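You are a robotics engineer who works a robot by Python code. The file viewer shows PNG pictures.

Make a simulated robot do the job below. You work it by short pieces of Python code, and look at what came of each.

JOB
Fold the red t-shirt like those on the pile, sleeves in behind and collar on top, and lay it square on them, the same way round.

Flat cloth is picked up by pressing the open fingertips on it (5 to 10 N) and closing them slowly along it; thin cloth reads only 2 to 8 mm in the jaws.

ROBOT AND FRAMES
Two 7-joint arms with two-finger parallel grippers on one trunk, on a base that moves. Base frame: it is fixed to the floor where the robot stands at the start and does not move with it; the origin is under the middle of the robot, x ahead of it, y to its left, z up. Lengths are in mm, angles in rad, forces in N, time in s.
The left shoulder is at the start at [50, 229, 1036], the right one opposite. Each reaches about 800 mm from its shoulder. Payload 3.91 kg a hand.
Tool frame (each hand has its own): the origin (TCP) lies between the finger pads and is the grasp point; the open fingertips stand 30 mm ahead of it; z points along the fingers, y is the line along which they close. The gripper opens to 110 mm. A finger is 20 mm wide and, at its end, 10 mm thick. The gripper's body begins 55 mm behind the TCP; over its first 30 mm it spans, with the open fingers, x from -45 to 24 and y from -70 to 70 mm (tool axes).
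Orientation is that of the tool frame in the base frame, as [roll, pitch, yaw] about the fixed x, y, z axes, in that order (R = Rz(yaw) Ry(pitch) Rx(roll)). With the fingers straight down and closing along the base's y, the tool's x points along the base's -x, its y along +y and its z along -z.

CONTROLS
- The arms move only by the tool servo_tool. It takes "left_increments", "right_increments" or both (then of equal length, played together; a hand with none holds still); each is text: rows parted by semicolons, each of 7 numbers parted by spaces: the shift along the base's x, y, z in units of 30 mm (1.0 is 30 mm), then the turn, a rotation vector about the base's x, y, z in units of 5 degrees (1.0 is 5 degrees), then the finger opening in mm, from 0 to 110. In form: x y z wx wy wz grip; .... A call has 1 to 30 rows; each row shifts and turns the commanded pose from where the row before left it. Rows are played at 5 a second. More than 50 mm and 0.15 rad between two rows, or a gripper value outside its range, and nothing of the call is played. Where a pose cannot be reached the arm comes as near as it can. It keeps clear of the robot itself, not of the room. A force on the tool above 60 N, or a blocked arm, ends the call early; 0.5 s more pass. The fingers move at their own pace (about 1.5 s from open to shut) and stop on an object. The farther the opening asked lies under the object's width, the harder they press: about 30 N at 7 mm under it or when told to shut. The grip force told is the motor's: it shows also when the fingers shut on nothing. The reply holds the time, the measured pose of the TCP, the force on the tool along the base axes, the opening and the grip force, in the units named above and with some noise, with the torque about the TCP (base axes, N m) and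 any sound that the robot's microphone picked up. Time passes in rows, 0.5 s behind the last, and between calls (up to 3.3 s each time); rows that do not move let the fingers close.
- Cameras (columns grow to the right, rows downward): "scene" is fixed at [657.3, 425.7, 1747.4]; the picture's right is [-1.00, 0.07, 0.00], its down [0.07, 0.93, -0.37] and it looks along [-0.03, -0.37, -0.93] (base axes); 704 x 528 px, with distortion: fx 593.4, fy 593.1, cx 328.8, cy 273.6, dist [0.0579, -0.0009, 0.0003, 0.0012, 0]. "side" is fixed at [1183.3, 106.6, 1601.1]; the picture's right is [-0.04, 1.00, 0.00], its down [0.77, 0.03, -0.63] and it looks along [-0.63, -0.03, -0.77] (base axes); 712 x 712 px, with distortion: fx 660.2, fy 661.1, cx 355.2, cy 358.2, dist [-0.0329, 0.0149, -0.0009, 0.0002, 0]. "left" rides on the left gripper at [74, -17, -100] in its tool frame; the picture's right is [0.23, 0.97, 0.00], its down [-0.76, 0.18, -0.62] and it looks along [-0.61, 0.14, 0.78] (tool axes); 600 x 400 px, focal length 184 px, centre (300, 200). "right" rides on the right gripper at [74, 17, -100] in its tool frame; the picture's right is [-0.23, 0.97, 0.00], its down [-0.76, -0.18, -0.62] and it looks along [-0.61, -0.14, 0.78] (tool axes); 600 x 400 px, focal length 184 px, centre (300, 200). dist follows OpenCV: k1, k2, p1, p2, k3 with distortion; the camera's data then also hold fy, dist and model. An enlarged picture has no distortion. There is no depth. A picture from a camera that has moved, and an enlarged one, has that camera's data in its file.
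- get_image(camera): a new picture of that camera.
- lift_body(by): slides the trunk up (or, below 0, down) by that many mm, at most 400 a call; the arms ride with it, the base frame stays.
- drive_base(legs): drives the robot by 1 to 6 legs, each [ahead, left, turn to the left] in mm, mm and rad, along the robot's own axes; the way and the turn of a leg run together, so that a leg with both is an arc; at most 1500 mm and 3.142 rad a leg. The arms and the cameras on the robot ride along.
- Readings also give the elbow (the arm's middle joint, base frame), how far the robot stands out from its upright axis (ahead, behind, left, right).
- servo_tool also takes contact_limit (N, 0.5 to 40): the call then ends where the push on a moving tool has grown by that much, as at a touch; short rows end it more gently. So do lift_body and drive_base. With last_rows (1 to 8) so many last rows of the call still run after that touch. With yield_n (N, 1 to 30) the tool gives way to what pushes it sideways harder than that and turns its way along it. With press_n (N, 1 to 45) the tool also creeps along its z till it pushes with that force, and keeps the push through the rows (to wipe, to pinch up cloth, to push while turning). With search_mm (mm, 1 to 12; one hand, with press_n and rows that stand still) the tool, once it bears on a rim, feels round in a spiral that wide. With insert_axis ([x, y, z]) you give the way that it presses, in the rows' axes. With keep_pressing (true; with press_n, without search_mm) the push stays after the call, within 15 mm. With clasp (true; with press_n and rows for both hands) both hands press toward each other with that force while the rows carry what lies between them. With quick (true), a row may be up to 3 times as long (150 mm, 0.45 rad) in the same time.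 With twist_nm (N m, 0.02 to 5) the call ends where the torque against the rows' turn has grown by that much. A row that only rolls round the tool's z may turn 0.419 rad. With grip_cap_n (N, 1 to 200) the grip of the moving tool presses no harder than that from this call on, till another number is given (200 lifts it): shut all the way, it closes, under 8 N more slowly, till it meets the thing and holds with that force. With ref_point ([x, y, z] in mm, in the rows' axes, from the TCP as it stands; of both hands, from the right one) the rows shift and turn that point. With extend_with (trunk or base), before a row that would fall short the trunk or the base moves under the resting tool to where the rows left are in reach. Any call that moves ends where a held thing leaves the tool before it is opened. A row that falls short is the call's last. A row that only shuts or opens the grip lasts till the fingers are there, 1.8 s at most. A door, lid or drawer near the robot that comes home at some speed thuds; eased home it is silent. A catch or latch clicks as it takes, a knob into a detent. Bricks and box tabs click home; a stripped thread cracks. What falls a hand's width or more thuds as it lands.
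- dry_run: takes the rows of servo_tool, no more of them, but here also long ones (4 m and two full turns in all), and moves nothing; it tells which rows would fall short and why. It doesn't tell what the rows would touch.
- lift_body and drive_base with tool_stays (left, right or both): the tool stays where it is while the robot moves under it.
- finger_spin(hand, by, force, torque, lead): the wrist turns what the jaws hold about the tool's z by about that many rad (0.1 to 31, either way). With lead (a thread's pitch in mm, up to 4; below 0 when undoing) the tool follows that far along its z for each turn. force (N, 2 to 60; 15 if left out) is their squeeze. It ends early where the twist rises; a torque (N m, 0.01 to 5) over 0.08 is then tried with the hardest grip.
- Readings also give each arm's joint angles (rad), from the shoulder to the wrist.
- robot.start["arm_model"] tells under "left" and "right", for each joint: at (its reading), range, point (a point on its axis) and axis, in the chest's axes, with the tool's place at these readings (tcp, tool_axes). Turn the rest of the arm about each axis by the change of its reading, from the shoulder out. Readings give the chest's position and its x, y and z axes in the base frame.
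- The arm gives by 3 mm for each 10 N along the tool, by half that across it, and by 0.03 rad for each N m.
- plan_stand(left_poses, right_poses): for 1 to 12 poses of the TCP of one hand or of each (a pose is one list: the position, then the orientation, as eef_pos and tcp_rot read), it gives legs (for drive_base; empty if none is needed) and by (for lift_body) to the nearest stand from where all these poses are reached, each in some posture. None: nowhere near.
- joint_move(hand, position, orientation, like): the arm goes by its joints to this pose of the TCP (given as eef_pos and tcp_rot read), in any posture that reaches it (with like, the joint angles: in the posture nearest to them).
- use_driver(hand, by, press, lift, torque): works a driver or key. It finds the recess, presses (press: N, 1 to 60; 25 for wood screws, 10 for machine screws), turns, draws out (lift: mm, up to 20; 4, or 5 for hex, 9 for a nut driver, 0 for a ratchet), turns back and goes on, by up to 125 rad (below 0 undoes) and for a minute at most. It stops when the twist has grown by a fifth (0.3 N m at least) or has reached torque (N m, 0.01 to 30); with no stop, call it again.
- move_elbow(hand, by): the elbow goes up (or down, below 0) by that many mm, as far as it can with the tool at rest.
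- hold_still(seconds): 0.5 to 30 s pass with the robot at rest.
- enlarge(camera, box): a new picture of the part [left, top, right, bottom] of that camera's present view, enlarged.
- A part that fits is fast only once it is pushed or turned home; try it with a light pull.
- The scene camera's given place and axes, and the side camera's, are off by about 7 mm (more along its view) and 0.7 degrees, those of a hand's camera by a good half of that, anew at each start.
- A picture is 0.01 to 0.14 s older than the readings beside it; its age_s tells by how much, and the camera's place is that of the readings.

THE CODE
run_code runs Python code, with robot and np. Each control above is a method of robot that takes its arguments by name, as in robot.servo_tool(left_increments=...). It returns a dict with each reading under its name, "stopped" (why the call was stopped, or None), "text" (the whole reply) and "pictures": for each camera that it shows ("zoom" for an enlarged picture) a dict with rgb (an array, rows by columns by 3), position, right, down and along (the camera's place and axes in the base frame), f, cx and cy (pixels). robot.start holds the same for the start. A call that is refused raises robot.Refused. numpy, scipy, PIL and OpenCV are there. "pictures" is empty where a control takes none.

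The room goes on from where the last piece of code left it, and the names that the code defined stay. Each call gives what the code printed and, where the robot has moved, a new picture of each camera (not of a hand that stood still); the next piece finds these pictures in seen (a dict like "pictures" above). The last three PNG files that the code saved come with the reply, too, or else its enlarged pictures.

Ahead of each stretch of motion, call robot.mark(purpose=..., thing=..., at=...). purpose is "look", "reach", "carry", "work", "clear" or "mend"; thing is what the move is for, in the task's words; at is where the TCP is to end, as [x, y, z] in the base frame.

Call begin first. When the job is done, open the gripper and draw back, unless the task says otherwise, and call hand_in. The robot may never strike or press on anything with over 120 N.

Request:
begin()

```text
The code runs in /workdir/runs/start0.
clock: 0.0
left_eef_pos: [330.9, 246.9, 1140.3]
left_tcp_rot: [-3.136, 0.001, -3.142]
left_force: [0.0, 0.0, 0.0]
left_wrist_torque: [0.0, 0.0, 0.0]
left_finger_gap: 110.0
left_finger_force: 0.0
left_joint angles: [-0.147, 2.396, 0.733, 1.815, 2.498, -1.723, 0.707]
left_elbow: [98.9, 429.0, 1268.0]
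right_eef_pos: [452.5, -76.0, 1099.9]
right_tcp_rot: [-3.134, 0.004, -3.138]
right_force: [0.0, 0.0, 0.0]
right_wrist_torque: [0.0, 0.0, 0.0]
right_finger_gap: 110.0
right_finger_force: 0.0
right_joint angles: [2.328, 0.325, -1.871, 1.356, -0.88, 1.709, -2.176]
right_elbow: [271.9, -310.1, 1238.0]
trunk travel left (down, up): [-256.0, 247.0]
robot x, y, heading: [-0.1, 0.1, 0.003]
stands out: [500.0, 300.0, 500.0, 380.0]
chest position: [-0.1, -0.0, 1035.6]
chest axes: [[1.0, 0.0, 0.0], [0.0, 1.0, 0.0], [0.0, 0.0, 1.0]]
at 0 s; pictures: scene, right, left, side
```

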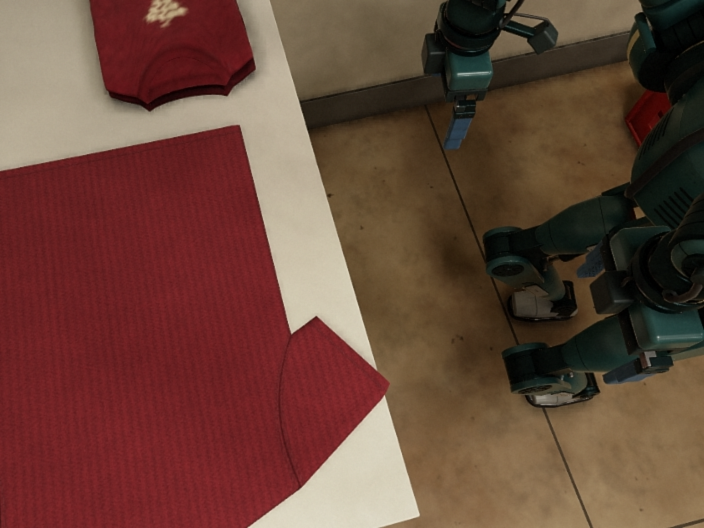

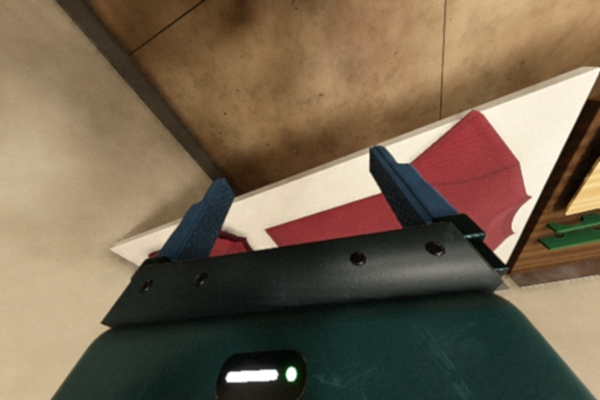

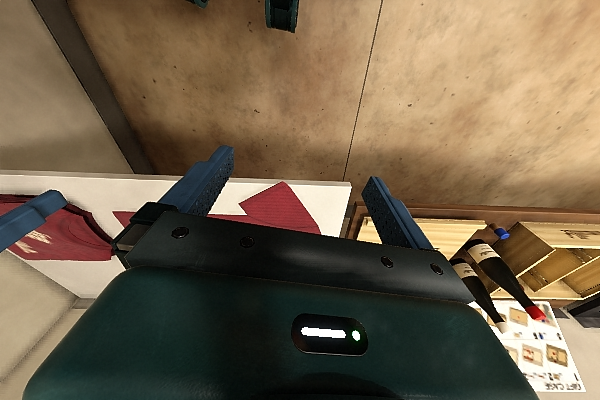

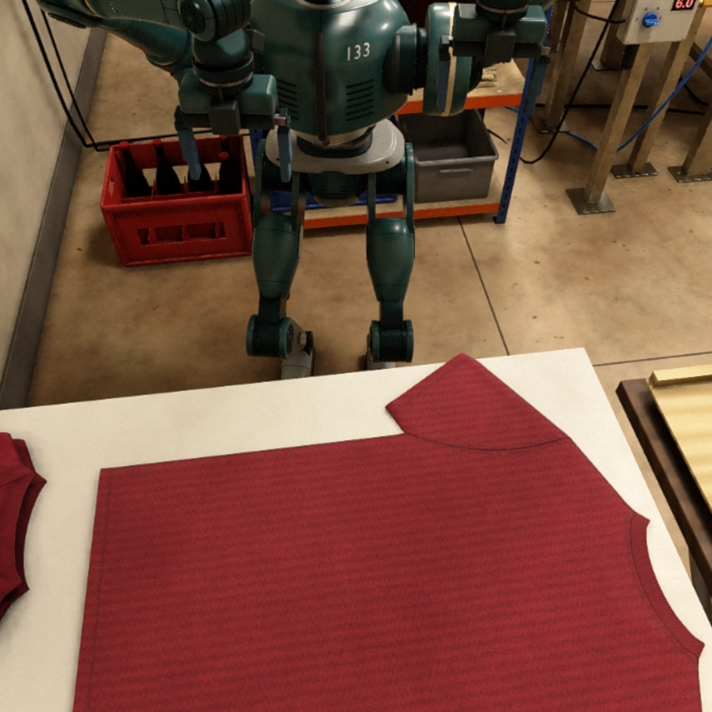

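```python
import numpy as np, cv2
from PIL import Image
print(robot.start.keys())
for k,v in robot.start['pictures'].items():
    print(k, {a:(b if a!='rgb' else b.shape) for a,b in v.items()})
print(robot.start['arm_model'])
z=robot.enlarge(camera='scene', box=[60,0,300,180])
print(z['text'])
Image.fromarray(z['pictures']['zoom']['rgb']).save('a.png')
z=robot.enlarge(camera='left', box=[0,160,180,280])
Image.fromarray(z['pictures']['zoom']['rgb']).save('b.png')
z=robot.enlarge(camera='side', box=[0,400,200,712])
Image.fromarray(z['pictures']['zoom']['rgb']).save('c.png')
```

```text
dict_keys(['stopped', 'text', 'clock', 'left_eef_pos', 'left_tcp_rot', 'left_force', 'left_wrist_torque', 'left_finger_gap', 'left_finger_force', 'left_joint angles', 'left_elbow', 'right_eef_pos', 'right_tcp_rot', 'right_force', 'right_wrist_torque', 'right_finger_gap', 'right_finger_force', 'right_joint angles', 'right_elbow', 'trunk travel left (down, up)', 'robot x, y, heading', 'stands out', 'chest position', 'chest axes', 'pictures', 'arm_model'])
scene {'position': array([ 657.3,  425.7, 1747.4]), 'right': array([-0.9972,  0.0747,  0.    ]), 'down': array([ 0.0693,  0.9254, -0.3726]), 'along': array([-0.0278, -0.3715, -0.928 ]), 'f': 593.4, 'cx': 328.8, 'cy': 273.6, 'fy': 593.1, 'dist': array([ 0.0579, -0.0009,  0.0003,  0.0012,  0.    ]), 'model': 'radial', 'age_s': 0.084, 'rgb': (528, 704, 3)}
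right {'position': array([ 379.3,  -58.6, 1200.9]), 'right': array([ 0.225 ,  0.9743, -0.0074]), 'down': array([ 0.7598, -0.1708,  0.6273]), 'along': array([ 0.61  , -0.1468, -0.7787]), 'f': 183.8, 'cx': 300.0, 'cy': 200.0, 'age_s': 0.068, 'rgb': (400, 600, 3)}
left {'position': array([ 257.4,  230. , 1239.9]), 'right': array([-0.226 ,  0.9741, -0.0057]), 'down': array([0.7609, 0.1801, 0.6233]), 'along': array([ 0.6082,  0.1366, -0.7819]), 'f': 183.8, 'cx': 300.0, 'cy': 200.0, 'age_s': 0.094, 'rgb': (400, 600, 3)}
side {'position': array([1183.3,  106.6, 1601.1]), 'right': array([-0.0415,  0.9991,  0.    ]), 'down': array([ 0.7726,  0.0321, -0.6341]), 'along': array([-0.6336, -0.0263, -0.7733]), 'f': 660.2, 'cx': 355.2, 'cy': 358.2, 'fy': 661.1, 'dist': array([-0.0329,  0.0149, -0.0009,  0.0002,  0.    ]), 'model': 'radial', 'age_s': 0.084, 'rgb': (712, 712, 3)}
{'left': {'at': [-0.14661, 2.39704, 0.73391, 1.81444, 2.49722, -1.72247, 0.70668], 'range': [[-1.15192, 2.96706], [-0.40143, 2.56563], [-2.56563, 2.56563], [0.03491, 2.51327], [-2.86234, 2.86234], [-2.00713, 2.00713], [-3.00197, 3.00197]], 'point': [[50.0, 164.6, 0.0], [50.0, 229.0, 0.0], [60.0, 292.0, 67.7], [99.3, 429.2, 232.4], [177.4, 378.4, 263.0], [330.6, 247.5, 294.6], [330.7, 247.3, 239.6]], 'axis': [[0.0, -1.0, 0.0], [0.9893, 0.0, -0.146], [-0.1074, -0.6776, -0.7276], [0.5891, 0.5461, -0.5956], [-0.7513, 0.6415, -0.1549], [-0.6497, -0.7602, 0.0026], [-0.0012, 0.0045, 1.0]], 'slides': [False, False, False, False, False, False, False], 'tcp': [330.9, 246.7, 104.6], 'tool_axes': [[-1.0, 0.0005, -0.0012], [0.0005, 1.0, -0.0045], [0.0012, -0.0045, -1.0]]}, 'right': {'at': [2.32844, 0.32428, -1.87117, 1.35664, -0.87895, 1.70815, -2.17643], 'range': [[-1.15192, 2.96706], [-0.40143, 2.56563], [-2.56563, 2.56563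], [0.03491, 2.51327], [-2.86234, 2.86234], [-2.00713, 2.00713], [-3.00197, 3.00197]], 'point': [[50.0, -164.6, 0.0], [50.0, -229.0, 0.0], [114.0, -258.6, 60.6], [272.0, -309.6, 201.8], [337.5, -241.3, 227.3], [451.9, -74.6, 254.4], [452.1, -75.0, 199.4]], 'axis': [[0.0, -1.0, 0.0], [0.6872, 0.0, -0.7265], [0.6886, -0.3186, 0.6514], [-0.588, 0.2804, 0.7587], [0.561, 0.8171, 0.1327], [-0.8239, 0.5667, -0.007], [0.0034, -0.0074, -1.0]], 'slides': [False, False, False, False, False, False, False], 'tcp': [452.6, -76.0, 64.4], 'tool_axes': [[-1.0, -0.003, -0.0034], [-0.003, 1.0, -0.0074], [0.0034, -0.0074, -1.0]]}}
2.95 times; it has an f, cx and cy of its own
at 0 s; pictures: a.png, b.png, c.png
```

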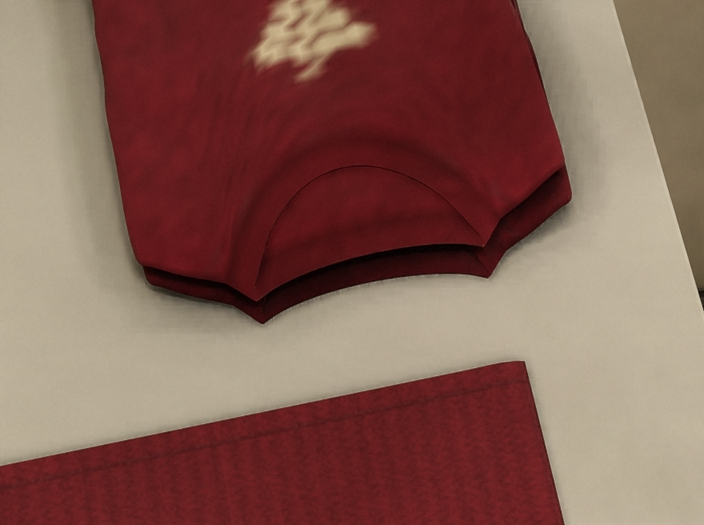

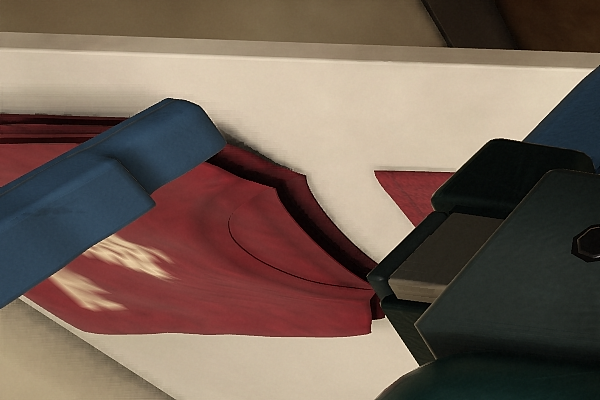

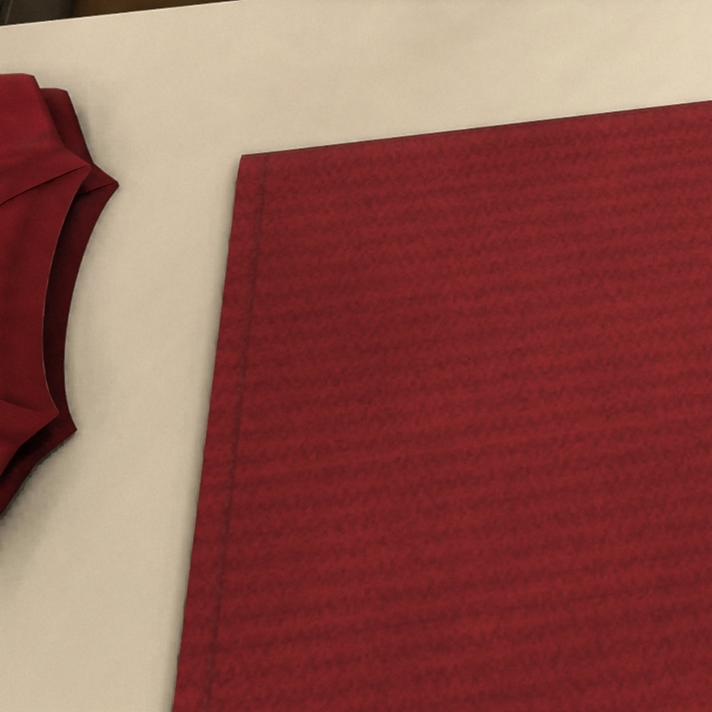

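```python
def ray(p, uv):
    K=np.array([[p['f'],0,p['cx']],[0,p.get('fy',p['f']),p['cy']],[0,0,1.]])
    d=np.array(p.get('dist',np.zeros(5)),float)
    n=cv2.undistortPoints(np.array([[uv]],float),K,d)[0,0]
    v=n[0]*np.array(p['right'])+n[1]*np.array(p['down'])+np.array(p['along'])
    return np.array(p['position'],float), v/np.linalg.norm(v)
def onz(p,uv,z):
    o,v=ray(p,uv); return o+v*(z-o[2])/v[2]
def tri(*pairs):
    A=np.zeros((3,3));b=np.zeros(3);rs=[]
    for p,uv in pairs:
        o,v=ray(p,uv);M=np.eye(3)-np.outer(v,v);A+=M;b+=M@o;rs.append((o,M))
    x=np.linalg.solve(A,b)
    return x,[round(float(np.linalg.norm(M@(x-o))),1) for o,M in rs]
def proj(p,X):
    X=np.atleast_2d(X)-np.array(p['position'])
    x=X@np.array(p['right']);y=X@np.array(p['down']);z=X@np.array(p['along'])
    zz=np.where(z>1,z,1)
    x=x/zz;y=y/zz
    d=np.array(p.get('dist',np.zeros(5)),float);r2=x*x+y*y
    rad=1+d[0]*r2+d[1]*r2*r2+d[4]*r2**3
    xd=x*rad+2*d[2]*x*y+d[3]*(r2+2*x*x);yd=y*rad+d[2]*(r2+2*y*y)+2*d[3]*x*y
    u=p['f']*xd+p['cx'];v=p.get('fy',p['f'])*yd+p['cy']
    u=np.where(z>1,u,-1e4)
    return np.stack([u,v],-1)
S=robot.start['pictures']
pts={'hem':((240,125),(100,468)),'tip':((389,383),(462,353)),'sl':((317,316),(386,407)),'pit':((291,335),(404,433)),'sh':((300,488),(569,437)),'tc':((419,516),(583,348)),
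 'pilecol_near':((226,94.5),(46,482))}
for k,(a,b) in pts.items():
    x,e=tri((S['scene'],a),(S['side'],b));print(k,x.round(1),e)
def topview(p,z,x0=450,x1=1450,y0=-800,y1=700,s=1.5):
    # image: up = +x, left = +y
    H=int((x1-x0)/s);W=int((y1-y0)/s)
    r,c=np.mgrid[0:H,0:W]
    X=np.stack([x1-r*s,y1-c*s,np.full(r.shape,z)],-1).reshape(-1,3)
    uv=proj(p,X).reshape(H,W,2).astype(np.float32)
    im=cv2.remap(p['rgb'],uv[...,0],uv[...,1],cv2.INTER_LINEAR)
    im=np.ascontiguousarray(im)
    for x in range(int(np.ceil(x0/100))*100,int(x1),100):
        rr=int((x1-x)/s);cv2.line(im,(0,rr),(W,rr),(0,160,255),1) if False else None
        cv2.putText(im,str(x),(2,rr),0,0.4,(0,255,255),1)
        for y in range(int(np.ceil(y0/100))*100,int(y1),100):
            cc=int((y1-y)/s);cv2.drawMarker(im,(cc,rr),(0,255,255),cv2.MARKER_CROSS,5,1)
    for y in range(int(np.ceil(y0/100))*100,int(y1),100):
        cv2.putText(im,str(y),(int((y1-y)/s),12),0,0.4,(0,255,255),1)
    return im
```

```text
hem [ 767.8 -239.7  848.4] [4.1, 4.1]
tip [549.5 244.7 843.4] [5.8, 5.8]
sl [652.5 131.3 844.7] [4.4, 4.4]
pit [694.8 157.7 843.8] [6.1, 6.1]
sh [692.2 382.6 843.4] [7.3, 7.3]
tc [527.9 431.2 838.5] [6.9, 6.9]
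pilecol_near [ 792.  -303.7  851.7] [2.3, 2.3]
at 0 s; pictures: none, as the robot has not moved
```

```python
ims=[topview(S[k],842,s=2.0) for k in ['scene','side','left','right']]
Image.fromarray(np.vstack([np.hstack(ims[:2]),np.hstack(ims[2:])])).save('a.png')
z=robot.enlarge(camera='right', box=[100,180,300,310])
Image.fromarray(z['pictures']['zoom']['rgb']).save('b.png')
z=robot.enlarge(camera='right', box=[380,60,600,280])
Image.fromarray(z['pictures']['zoom']['rgb']).save('c.png')
```

```text
at 0 s; pictures: a.png, b.png, c.png
```

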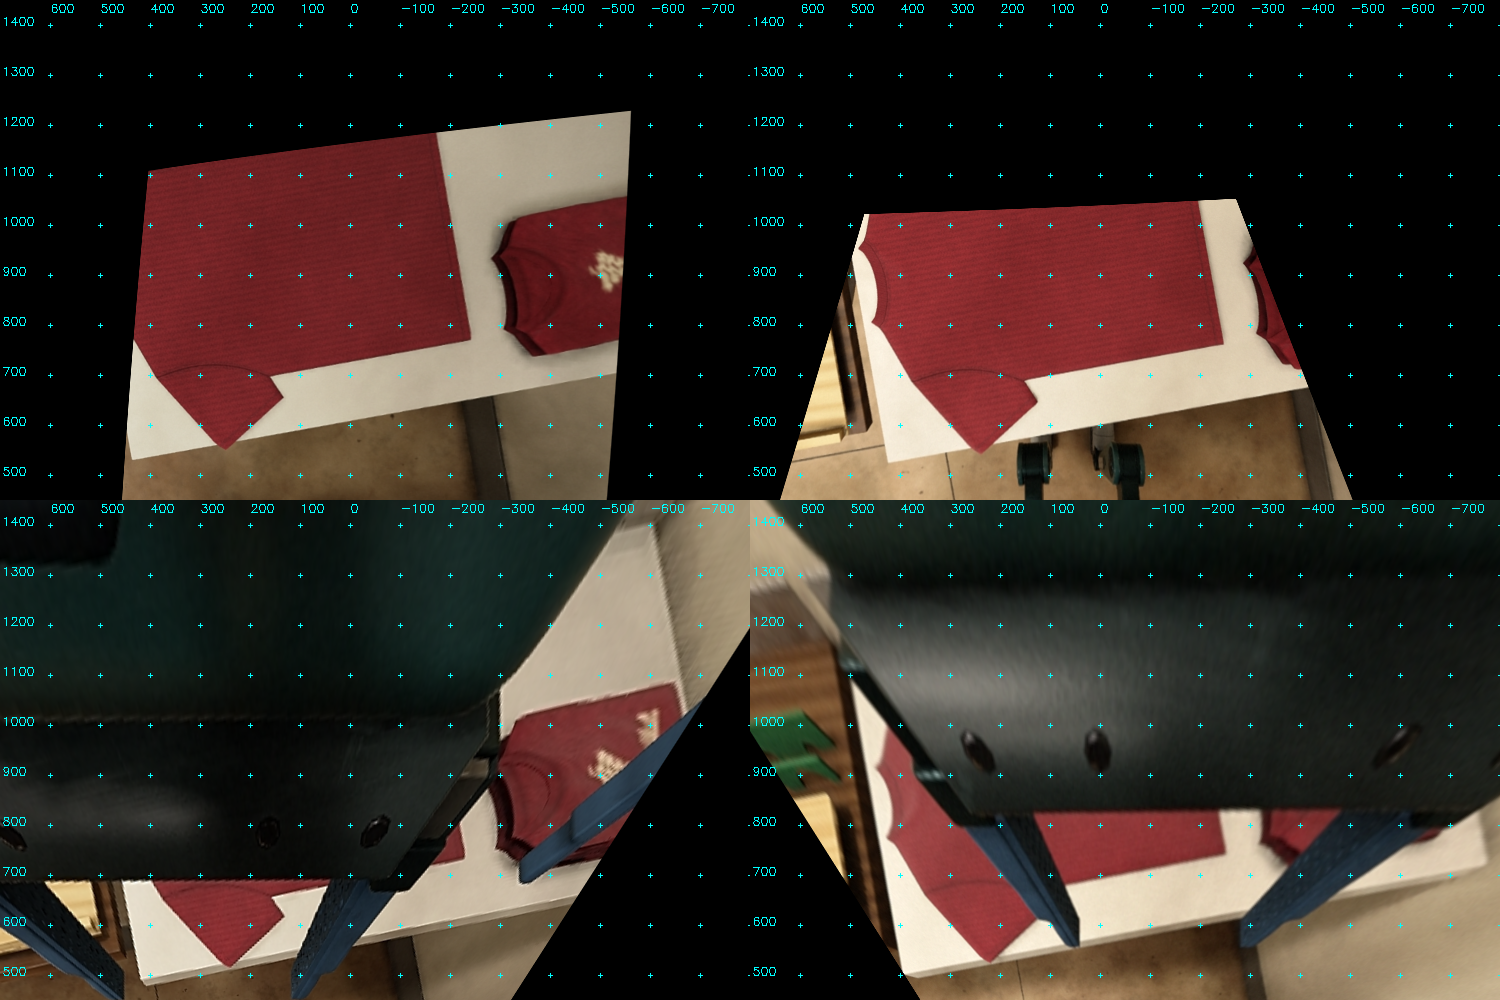

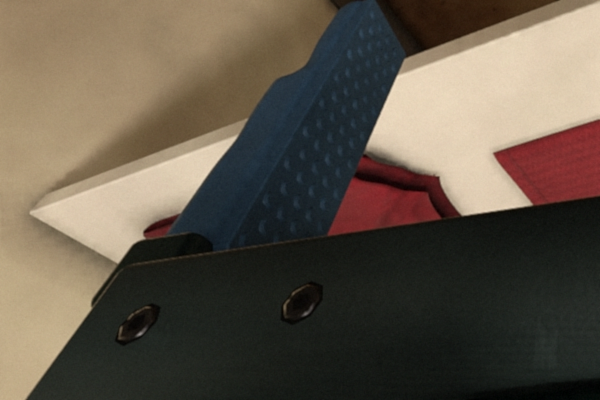

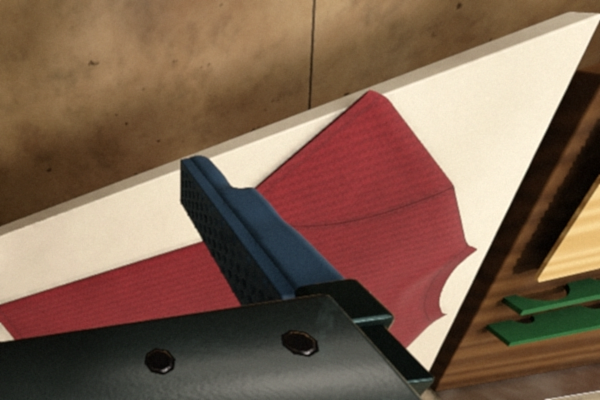

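```python
Z={}
def zoom(cam,box,name=None):
    z=robot.enlarge(camera=cam, box=box)['pictures']['zoom']
    if name: Image.fromarray(z['rgb']).save(name)
    return z
Z['l1']=zoom('left',[220,160,370,260],'a.png')
Z['s1']=zoom('scene',[240,300,544,528],'b.png')
Z['d1']=zoom('side',[370,330,712,672],'c.png')
for k in Z: print(k,{a:b for a,b in Z[k].items() if a!='rgb'})
```

```text
l1 {'position': array([ 257.4,  230. , 1239.9]), 'right': array([-0.226 ,  0.9741, -0.0057]), 'down': array([0.7609, 0.1801, 0.6233]), 'along': array([ 0.6082,  0.1366, -0.7819]), 'f': 735.0, 'cx': 320.0, 'cy': 160.0, 'age_s': 0.094}
s1 {'position': array([ 657.3,  425.7, 1747.4]), 'right': array([-0.9972,  0.0747,  0.    ]), 'down': array([ 0.0693,  0.9254, -0.3726]), 'along': array([-0.0278, -0.3715, -0.928 ]), 'f': 1381.3, 'cx': 206.9, 'cy': -61.1, 'age_s': 0.084}
d1 {'position': array([1183.3,  106.6, 1601.1]), 'right': array([-0.0415,  0.9991,  0.    ]), 'down': array([ 0.7726,  0.0321, -0.6341]), 'along': array([-0.6336, -0.0263, -0.7733]), 'f': 1354.8, 'cx': -30.6, 'cy': 58.4, 'age_s': 0.084}
at 0 s; pictures: a.png, b.png, c.png
```

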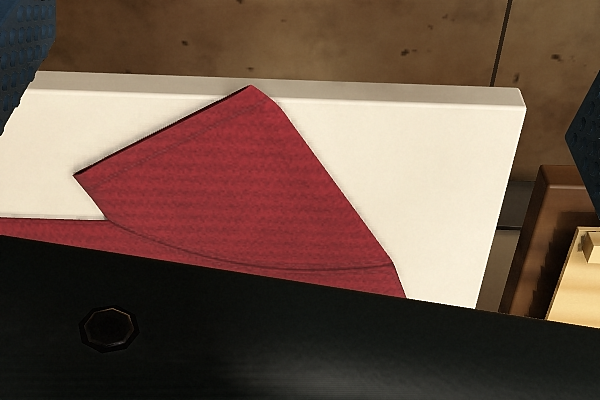

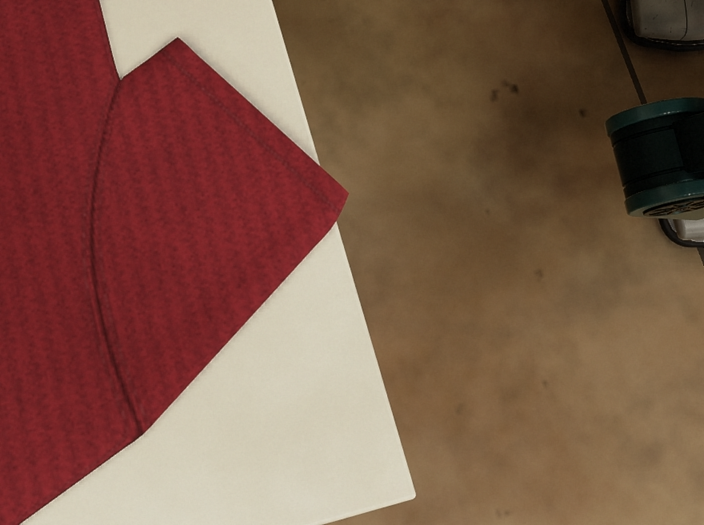

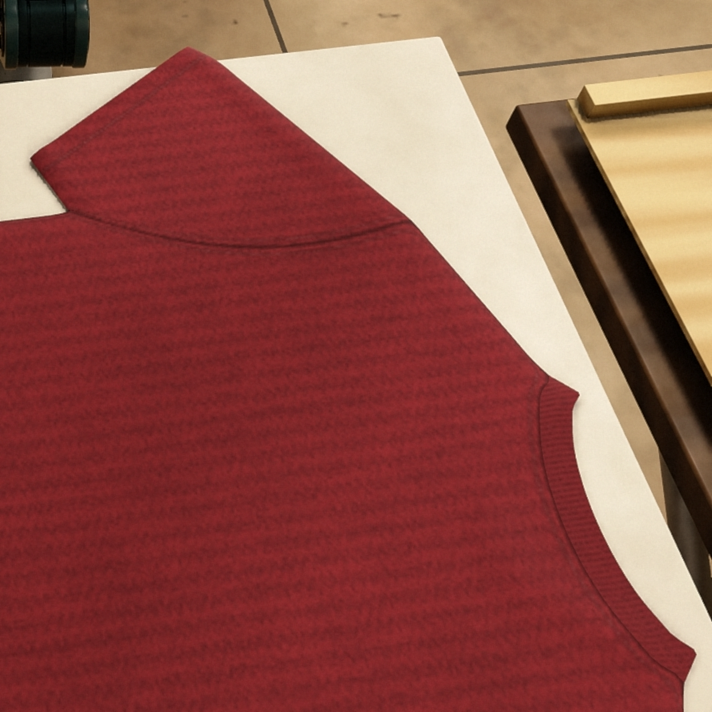

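```python
from scipy.optimize import least_squares
from scipy.spatial.transform import Rotation as Rot
Z['r1']=zoom('right',[380,60,600,280]); Z['r2']=zoom('right',[100,180,300,310]); Z['l2']=zoom('left',[0,160,180,280])
Z['s2']=zoom('scene',[60,0,300,180]); Z['d2']=zoom('side',[0,400,200,712])
obs=[ # point, cam, zoom, uv
('sl','left','l1',(73,175)),('sl','scene','s1',(178,38)),('sl','side','d1',(30,159)),
('pit','left','l1',(106,219)),('pit','scene','s1',(119,80)),('pit','side','d1',(67,211)),
('sh','left','l1',(392,262)),('sh','scene','s1',(142,436)),('sh','side','d1',(409,221)),('sh','right','r1',(454,187)),
('tc','left','l1',(526,106)),('tc','scene','s1',(416,497)),('tc','side','d1',(441,37)),('tc','right','r1',(600,14)),
('tip','left','l1',(251,85)),('tip','scene','s1',(348,193)),('tip','side','d1',(190,47)),('tip','right','r1',(372,91)),
('c1','side','d1',(579,395)),('c1','right','r1',(476,248)),
('c2','side','d1',(696,654)),('c2','right','r1',(446,315)),
('hem','scene','s2',(524,361)),('hem','side','d2',(241,155)),('hem','right','r2',(494,152)),('hem','left','l2',(374,171)),
('pl1','scene','s2',(489,278)),('pl1','side','d2',(119,185)),('pl1','left','l2',(306,176)),('pl1','right','r2',(439,177)),
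('pl2','scene','s2',(263,323)),('pl2','side','d2',(77,430)),
('pu1','scene','s2',(484,246)),('pu1','side','d2',(88,165)),('pu1','left','l2',(275,187)),
('pu2','scene','s2',(257,300)),('pu2','side','d2',(58,413)),
]
names=sorted(set(o[0] for o in obs));cams=['scene','side','left','right']
def adj(p,d):
    q=dict(p);R=Rot.from_rotvec(d[3:]).as_matrix()
    q['position']=np.array(p['position'])+d[:3]
    for k in ['right','down','along']: q[k]=R@np.array(p[k])
    return q
X0=np.array([tri(*[(Z[o[2]],o[3]) for o in obs if o[0]==n])[0] for n in names])
flat=['sl','pit','sh','c1','c2','hem']
def res(v):
    D=v[:24].reshape(4,6);X=v[24:-1].reshape(-1,3);zt=v[-1];r=[]
    for n,c,zn,uv in obs:
        r+=list((proj(adj(Z[zn],D[cams.index(c)]),X[names.index(n)])[0]-uv)/1.5)
    for i,c in enumerate(cams):
        s=1 if i<2 else 0.65
        r+=list(D[i,:3]/(5*s))+list(D[i,3:]/(0.008*s))
    for n in flat: r.append((X[names.index(n),2]-zt-3)/1.0)
    r.append((X[names.index('tc'),2]-zt)/1.0)
    return np.array(r)
sol=least_squares(res,np.r_[np.zeros(24),X0.ravel(),830],x_scale='jac')
D=sol.x[:24].reshape(4,6);X=sol.x[24:-1].reshape(-1,3)
print(sol.cost,sol.x[-1]);print(D.round(4))
for n,x in zip(names,X):print(n,x.round(1))
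print(res(sol.x).round(1))
```

```text
15.540714344432583 817.4317013959646
[[-3.9120e+00 -2.0869e+00 -2.9978e+00 -1.4000e-03  1.2400e-02  5.2000e-03]
 [ 2.8760e+00  3.6090e-01  1.8118e+00  2.0000e-03 -5.6000e-03  4.5000e-03]
 [ 7.6580e-01  7.6390e-01  2.3743e+00  1.9000e-03 -1.8000e-03 -7.1000e-03]
 [-3.2810e-01 -3.4600e-02 -1.8732e+00  9.2000e-03  1.0000e-04  2.6000e-03]]
c1 [802.3 468.9 819.9]
c2 [953.9 496.6 820.4]
hem [ 760.6 -255.4  820.8]
pit [683.7 152.2 820.5]
pl1 [ 783.  -322.   820.3]
pl2 [ 926.3 -295.1  819.5]
pu1 [ 782.3 -332.4  839.5]
pu2 [ 924.8 -297.7  839.5]
sh [680.2 384.9 820.4]
sl [641.9 125.8 821. ]
tc [512.  433.6 817. ]
tip [534.4 243.1 822.3]
[-0.2 -0.7 -0.3  0.3 -0.   0.2  0.3  0.1  0.4 -0.8  0.4  0.5  0.1 -0.
  0.1 -1.1  1.4  0.1 -0.5 -0.4  0.   0.3 -0.   0.3 -1.  -0.   0.5  0.2
  0.   0.7  0.2  0.9 -0.3 -0.7 -1.1 -0.2 -0.1 -0.2  0.3  0.9 -0.2  0.1
  0.5  0.1  0.1  0.2 -0.2  0.1 -0.5  0.2  0.4 -0.4 -0.6 -0.2 -0.3 -0.5
 -0.1 -0.3  0.9 -0.8 -0.2  0.6 -0.4 -0.3  0.5 -0.7  0.9  1.  -0.6  0.3
 -0.1  0.3 -0.2 -0.2 -0.8 -0.4 -0.6 -0.2  1.5  0.7  0.6  0.1  0.4  0.2
 -0.7  0.6  0.2  0.2  0.7  0.4 -0.3 -1.4 -0.1 -0.  -0.6  1.8  0.   0.5
  0.5  0.   0.  -0.5 -0.1  0.4 -0.4]
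at 0 s; pictures: 012_zoom.png, 013_zoom.png, 014_zoom.png
```

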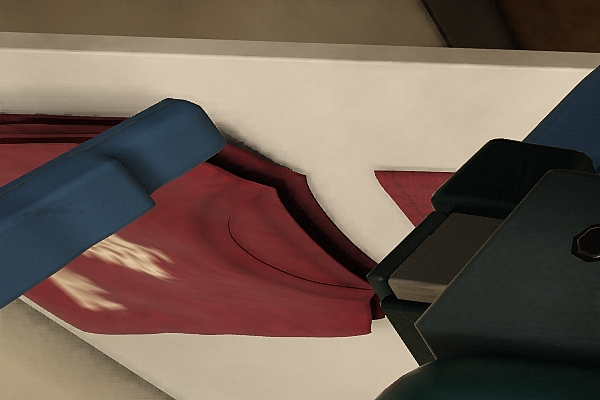

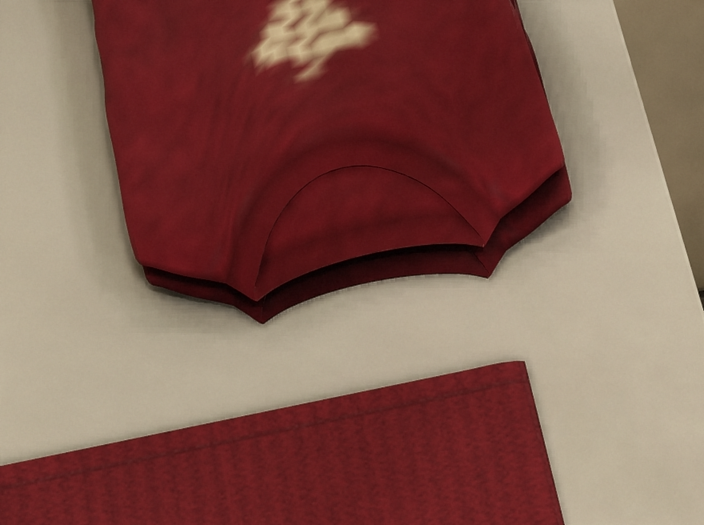

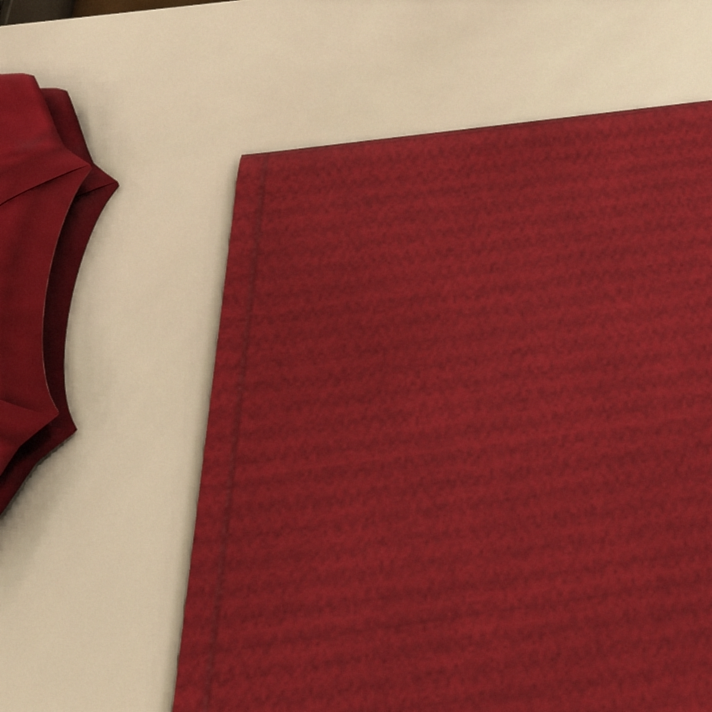

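```python
CAL={c:D[i].copy() for i,c in enumerate(cams)}
# hand camera corrections kept in camera axes
HC={}
for c in ['left','right']:
    p=S[c];B=np.array([p['right'],p['down'],p['along']]);HC[c]=(B@CAL[c][:3],B@CAL[c][3:])
def fix(c,p):
    if c in HC:
        B=np.array([p['right'],p['down'],p['along']]);return adj(p,np.r_[B.T@HC[c][0],B.T@HC[c][1]])
    return adj(p,CAL[c])
ZT=817.
sc=fix('scene',S['scene']);sd=fix('side',S['side'])
e1=onz(sc,(419,516),ZT);e2=onz(sc,(270,0),ZT);e3=onz(sd,(583,348),ZT);e4=onz(sd,(0,410),ZT)
print(e1,e2,e3,e4,np.arctan2(e2[0]-e1[0],e1[1]-e2[1]),np.arctan2(e4[0]-e3[0],e3[1]-e4[1]))
P=dict(zip(names,X))
print('shirt side',np.arctan2(P['hem'][0]-P['pit'][0],P['pit'][1]-P['hem'][1]),'collar',np.arctan2(*(P['c2']-P['c1'])[[1,0]]),'pile',np.arctan2(*(P['pl2']-P['pl1'])[[1,0]]),np.arctan2(*(P['pu2']-P['pu1'])[[1,0]]))
TH=0.183
RT=Rot.from_euler('z',TH).as_matrix()
def T2B(p): return np.asarray(p,float)@RT.T
def B2T(p): return np.asarray(p,float)@RT
for n in names: print(n,B2T(P[n]).round(1))
def tv(p,z,x0=450,x1=1450,y0=-1000,y1=500,s=1.5,grid=100):
    H=int((x1-x0)/s);W=int((y1-y0)/s)
    r,c=np.mgrid[0:H,0:W]
    X=T2B(np.stack([x1-r*s,y1-c*s,np.full(r.shape,z)],-1).reshape(-1,3))
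    uv=proj(p,X).reshape(H,W,2).astype(np.float32)
    im=np.ascontiguousarray(cv2.remap(p['rgb'],uv[...,0],uv[...,1],cv2.INTER_CUBIC))
    for x in range(int(np.ceil(x0/grid))*grid,int(x1),grid):
        rr=int(round((x1-x)/s))
        cv2.putText(im,str(x),(2,rr+4),0,0.4,(0,255,255),1)
        for y in range(int(np.ceil(y0/grid))*grid,int(y1),grid):
            cc=int(round((y1-y)/s));cv2.drawMarker(im,(cc,rr),(0,255,255),cv2.MARKER_CROSS,5,1)
    for y in range(int(np.ceil(y0/grid))*grid,int(y1),grid):
        cv2.putText(im,str(y),(int((y1-y)/s)-12,12),0,0.4,(0,255,255),1)
    return im
Image.fromarray(np.vstack([tv(sc,820,x1=1250),tv(sd,820,x1=1150)])).save('a.png')
Image.fromarray(np.vstack([tv(fix('left',S['left']),845,x0=500,x1=1100,y0=-1100,y1=-300,s=1),tv(fix('right',S['right']),830,x0=500,x1=900,y0=-1100,y1=-300,s=1)])).save('b.png')
# wall base, knees
for uv in [(305,128),(440,101),(625,62)]: print('wall floor',B2T(onz(sc,uv,0)).round(0))
print('knee R',tri((sc,(507,265)),(sd,(270,335))),'knee L',tri((sc,(527,384)),(sd,(392,340))))
Image.fromarray(np.hstack([cv2.resize(S['scene']['rgb'][:,400:],None,fx=2,fy=2),cv2.resize(S['side']['rgb'][:528,150:520],None,fx=2,fy=2)])).save('c.png')
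```

```text
[513.09289618 433.31512171 817.        ] [ 694.17017623 -557.88767137  817.        ] [512.66073293 432.68527106 817.        ] [ 671.02263986 -431.34067969  817.        ] 0.18069186368175877 0.1812717924601784
shirt side 0.18655576043199343 collar 0.18088253716748964 pile 0.18535347245103784 0.23859508179367497
c1 [874.2 315.  819.9]
c2 [1028.4  314.7  820.4]
hem [ 701.5 -389.6  820.8]
pit [700.   25.2 820.5]
pl1 [ 711.3 -459.1  820.3]
pl2 [ 857.1 -458.8  819.5]
pu1 [ 708.7 -469.2  839.5]
pu2 [ 855.2 -461.   839.5]
sh [738.9 254.7 820.4]
sl [654.1   6.8 821. ]
tc [582.4 333.2 817. ]
tip [569.7 141.7 822.3]
wall floor [ 466. -934.    0.]
wall floor [ -29. -927.    0.]
wall floor [-730. -921.    0.]
knee R (array([ 148.91167152, -133.06535776,  386.15928608]), [15.5, 15.5]) knee L (array([162.20377478, 164.60130495, 399.57610555]), [17.0, 17.0])
at 0 s; pictures: a.png, b.png, c.png
```

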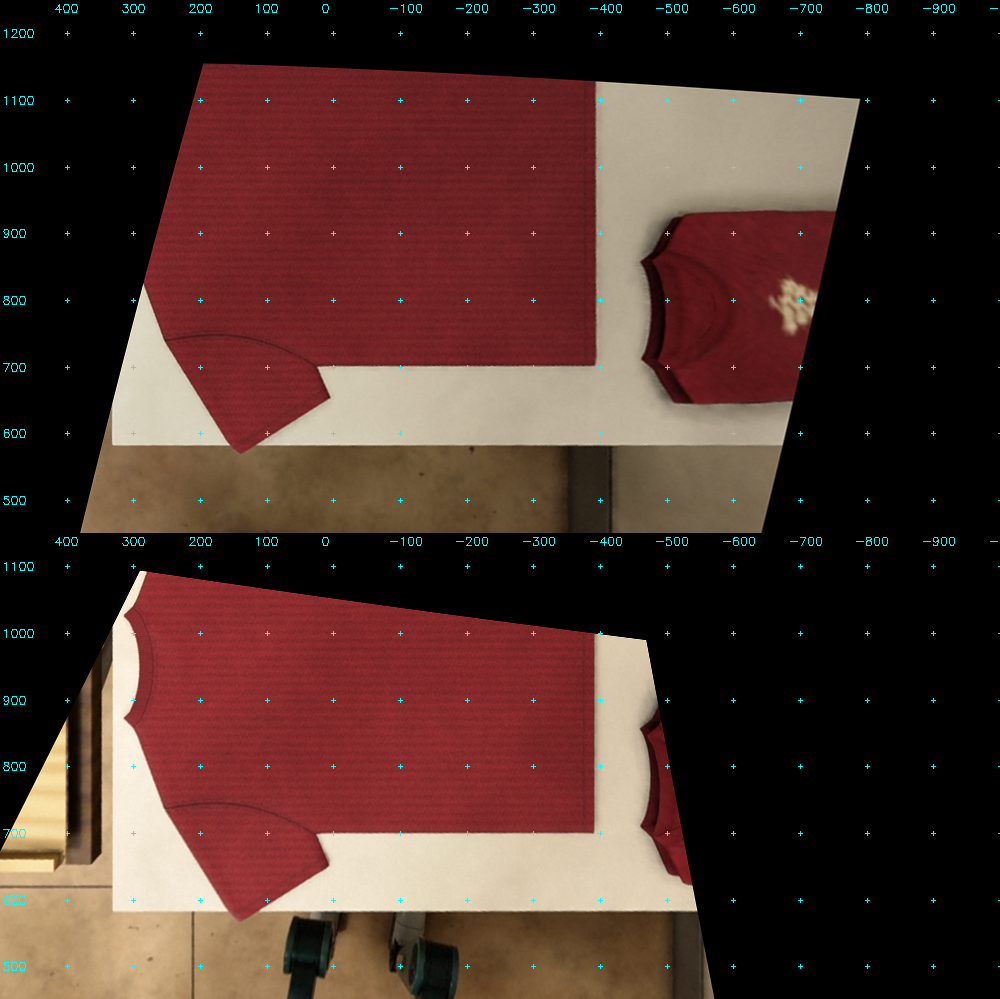

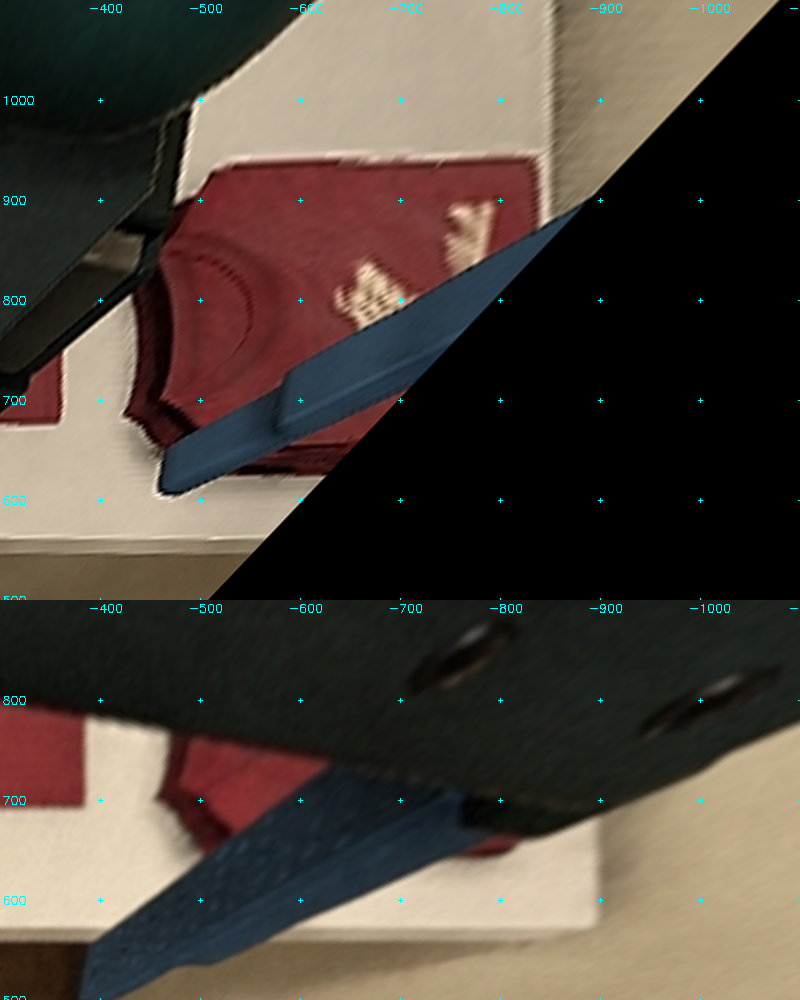

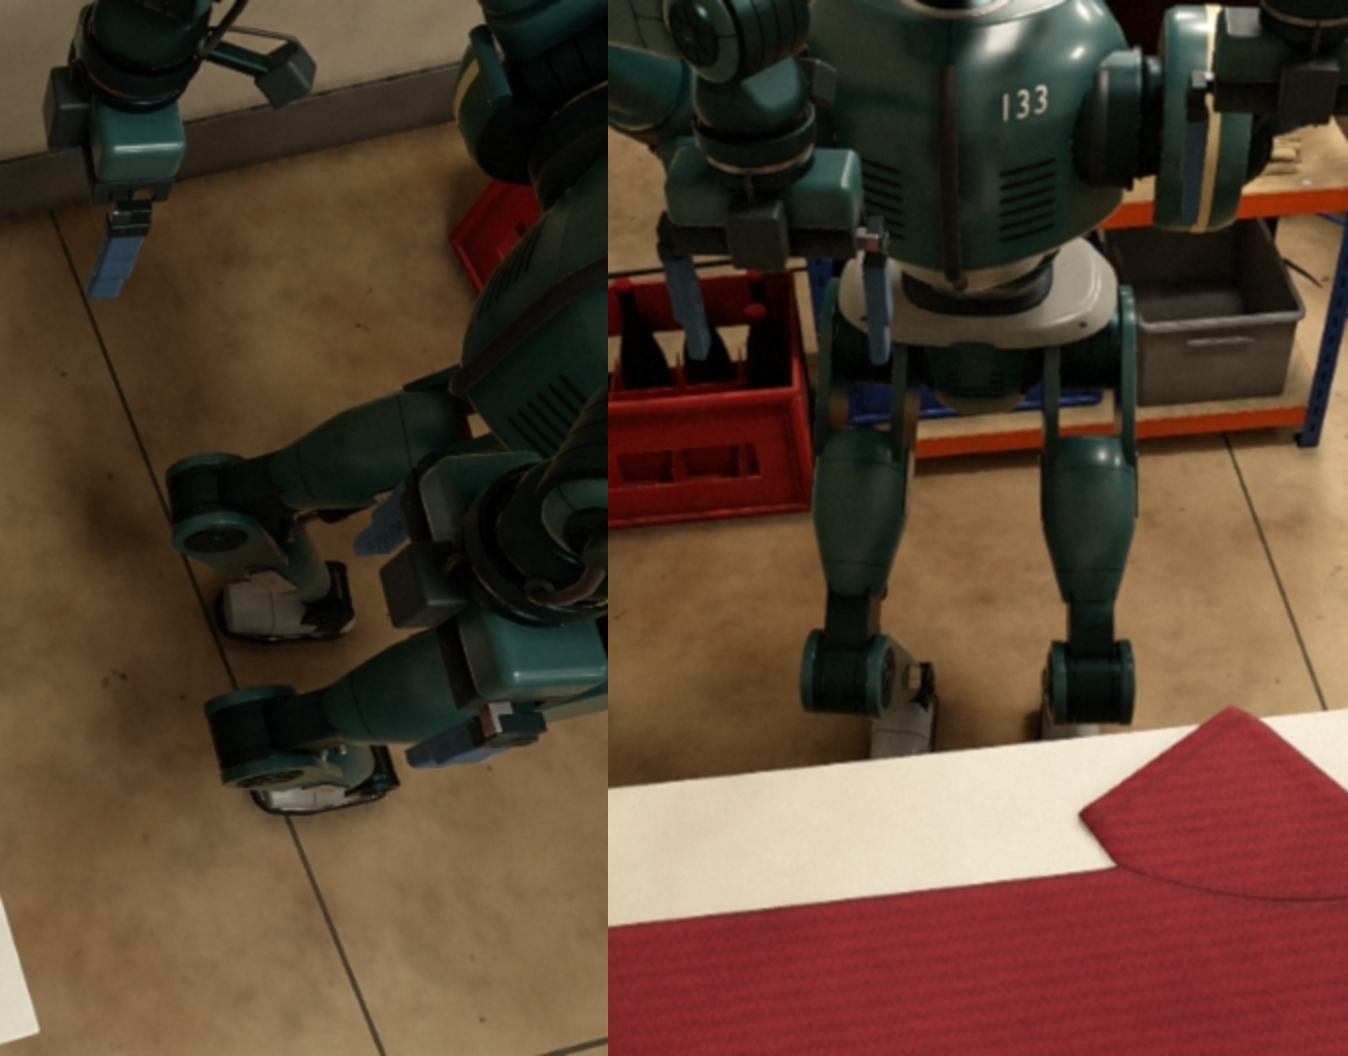

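```python
from scipy.spatial.transform import Slerp
from scipy.interpolate import PchipInterpolator
x,e=tri((sc,(627,193)),(sd,(326,140)));print('chest ridge bottom',x,e)
R0=np.diag([-1.,1,-1])
def ori(yaw=0,tilt=0,roll=0):
    # table frame; tilt>0 fingers point along the hand's heading; roll about heading
    return Rot.from_euler('z',yaw,degrees=True).as_matrix()@Rot.from_euler('y',-tilt,degrees=True).as_matrix()@Rot.from_euler('x',roll,degrees=True).as_matrix()@R0
state=dict(robot.start)
def upd(r):
    global state
    state={**state,**r}; return r
def cur(h):
    # fingertip point and orientation in the table frame
    R=RT.T@Rot.from_euler('xyz',state[h+'_tcp_rot']).as_matrix()
    return B2T(state[h+'_eef_pos'])+30*R[:,2],R
def rows_from(seq,p0,Rs,xf=None):
    # seq: list of (tip, R, grip) in the table frame; p0,Rs TCP pose in base frame
    out=[];p=np.array(p0,float);R=Rs
    for tip,Rt,g in seq:
        q=np.array(tip,float)-30*Rt[:,2]
        if xf is None: qb=T2B(q);Rb=RT@Rt
        else: qb,Rb=xf(q,Rt)
        d=(qb-p)/30;w=np.degrees(Rot.from_matrix(Rb@R.T).as_rotvec())/5
        out.append(' '.join('%.4f'%a for a in [*d,*w])+' %.1f'%g);p=qb;R=Rb
    return '; '.join(out)
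def virt(sx,sy,hd,zs):
    # test as if the robot stood at (sx,sy,hd) in the table frame with its shoulders at zs
    cp=np.array(state['chest position']);h0=state['robot x, y, heading'][2]
    Rr=Rot.from_euler('z',h0-np.radians(hd)).as_matrix()
    return lambda q,Rt:(Rr@(q-np.array([sx,sy,zs]))+cp,Rr@Rt)
def dry(L=None,Rr=None,xf=None):
    kw={}
    for h,seq in (('left',L),('right',Rr)):
        if seq is not None: kw[h+'_increments']=rows_from(seq,state[h+'_eef_pos'],Rot.from_euler('xyz',state[h+'_tcp_rot']).as_matrix(),xf)
    try:
        r=robot.dry_run(**kw);print(r['text']);return r
    except robot.Refused as e: print('refused',e)
g=50
L=[((605,125,900),ori(0,15),g),((605,125,820),ori(0,15),g),((560,125,880),ori(0,10),0),((460,125,900),ori(0,5),0),((540,125,980),ori(0,0),0),((646,125,1010),ori(0,0),0),((780,125,960),ori(0,-10),0),((852,125,840),ori(0,-10),0)]
Rr=[((715,-358,900),ori(0,15),g),((715,-358,820),ori(0,15),g),((670,-358,860),ori(0,10),0),((565,-358,870),ori(0,5),0),((600,-358,900),ori(0,0),0),((646,-358,910),ori(0,0),0),((710,-358,885),ori(0,-10),0),((742,-358,840),ori(0,-25),0)]
for sx in (200,240,280):
    print(sx);dry(L,Rr,virt(sx,-115,0,1036))
def pose6(tip,R):
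    return list(T2B(np.array(tip)-30*R[:,2]))+list(Rot.from_matrix(RT@R).as_euler('xyz'))
for xx in (1130,1200,1297):
    print(xx,robot.plan_stand(left_poses=[pose6((xx,125,820),ori(0,30))],right_poses=[pose6((xx-110,-358,820),ori(0,30))])['text'])
```

```text
chest ridge bottom [165.28166997   6.51278587 949.7723003 ] [4.6, 4.6]
200
left hand would fall short: row 4, 7, 8 (row 4: joint 4 at its end (1 is at the shoulder); short by 29.0 mm and 0.017 rad; no clear posture reaches the last pose from here; it does with the base 100.0 mm ahead and 0.0 to the left; it does with the tool turned by [0.0, -0.524, 0.0] rad about the base axes; with extend_with the robot looks for a place from which the rows are in reach)
240
left hand would fall short: row 4, 5, 7, 8 (row 4: joint 4 at its end (1 is at the shoulder); short by 83.0 mm and 0.07 rad; another posture of the arm reaches the last pose; with extend_with the robot looks for a place from which the rows are in reach)
280
left hand would fall short: row 2, 3, 4, 5, 8 (row 2: joint 4 at its end (1 is at the shoulder); short by 61.0 mm and 0.0 rad; another posture of the arm reaches the last pose; with extend_with the robot looks for a place from which the rows are in reach)
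right hand would fall short: row 4 (row 4: joint 4 at its end (1 is at the shoulder); short by 4.0 mm and 0.0 rad; another posture of the arm reaches the last pose; with extend_with the robot looks for a place from which the rows are in reach)
1130 legs: [[450.0, -75.0, 0.0]]
by: 0.0
1200 legs: [[450.0, -75.0, 0.0]]
by: 0.0
1297 legs: None
by: None
at 0 s; pictures: scene, side
```

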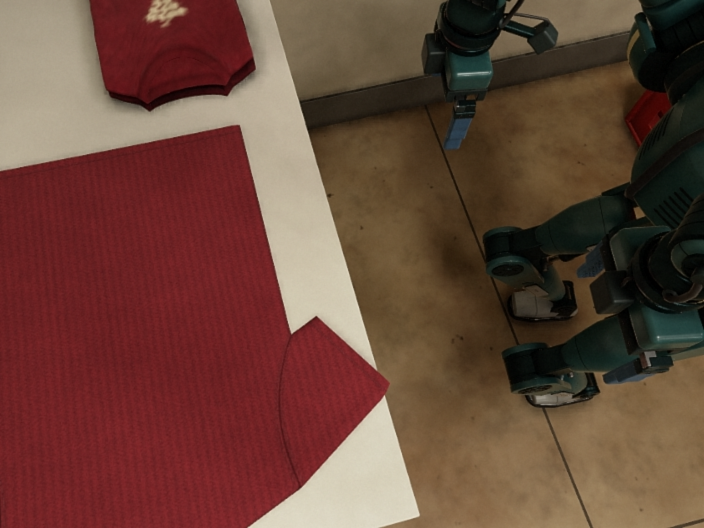

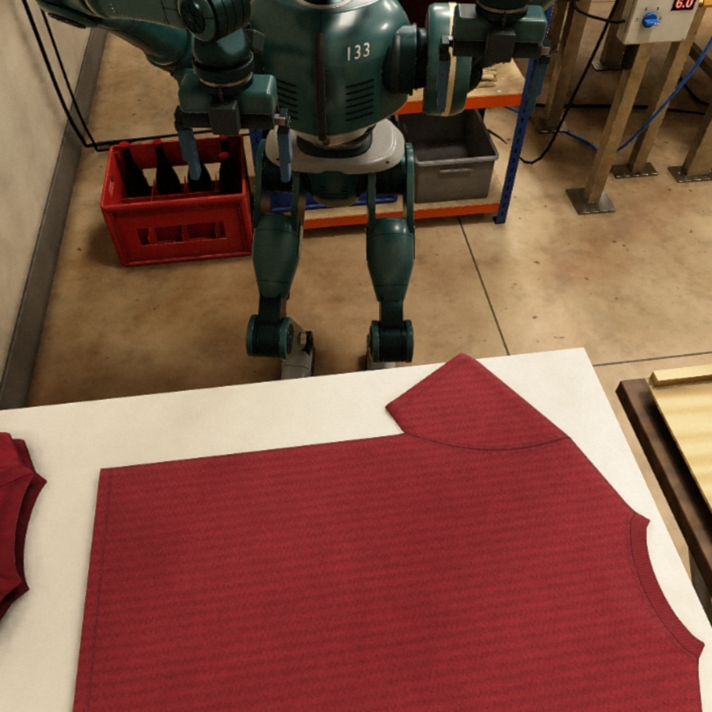

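```python
AM=robot.start['arm_model']
def fk(h,q,allp=False):
    m=AM[h];R=np.eye(3);t=np.zeros(3);pts=[];axs=[]
    for i in range(7):
        a=np.array(m['axis'][i]);a=a/np.linalg.norm(a);p=np.array(m['point'][i])
        pts.append(R@p+t);axs.append(R@a)
        Ri=Rot.from_rotvec(a*(q[i]-m['at'][i])).as_matrix()
        t=R@(p-Ri@p)+t;R=R@Ri
    tcp=R@np.array(m['tcp'])+t;Rt=R@np.array(m['tool_axes']).T
    return (tcp,Rt,np.array(pts),np.array(axs)) if allp else (tcp,Rt)
for h in ('left','right'):
    q=np.array(AM[h]['at'])
    print(h,fk(h,q)[1].round(3))
    for e in (0.035,0.3,0.5,0.8,1.5,2.0,2.3,2.513):
        q[3]=e;pts=fk(h,q,True)[2];print(e,np.linalg.norm(pts[5]-pts[1]).round(0),end='; ')
    print()
```

```text
left [[-1.     0.     0.001]
 [ 0.     1.    -0.004]
 [-0.001 -0.004 -1.   ]]
0.035 611.0; 0.3 609.0; 0.5 601.0; 0.8 577.0; 1.5 474.0; 2.0 363.0; 2.3 286.0; 2.513 227.0; 
right [[-1.    -0.003  0.003]
 [-0.003  1.    -0.007]
 [-0.003 -0.007 -1.   ]]
0.035 611.0; 0.3 609.0; 0.5 601.0; 0.8 577.0; 1.5 474.0; 2.0 363.0; 2.3 286.0; 2.513 227.0;
at 0 s; pictures: none, as the robot has not moved
```

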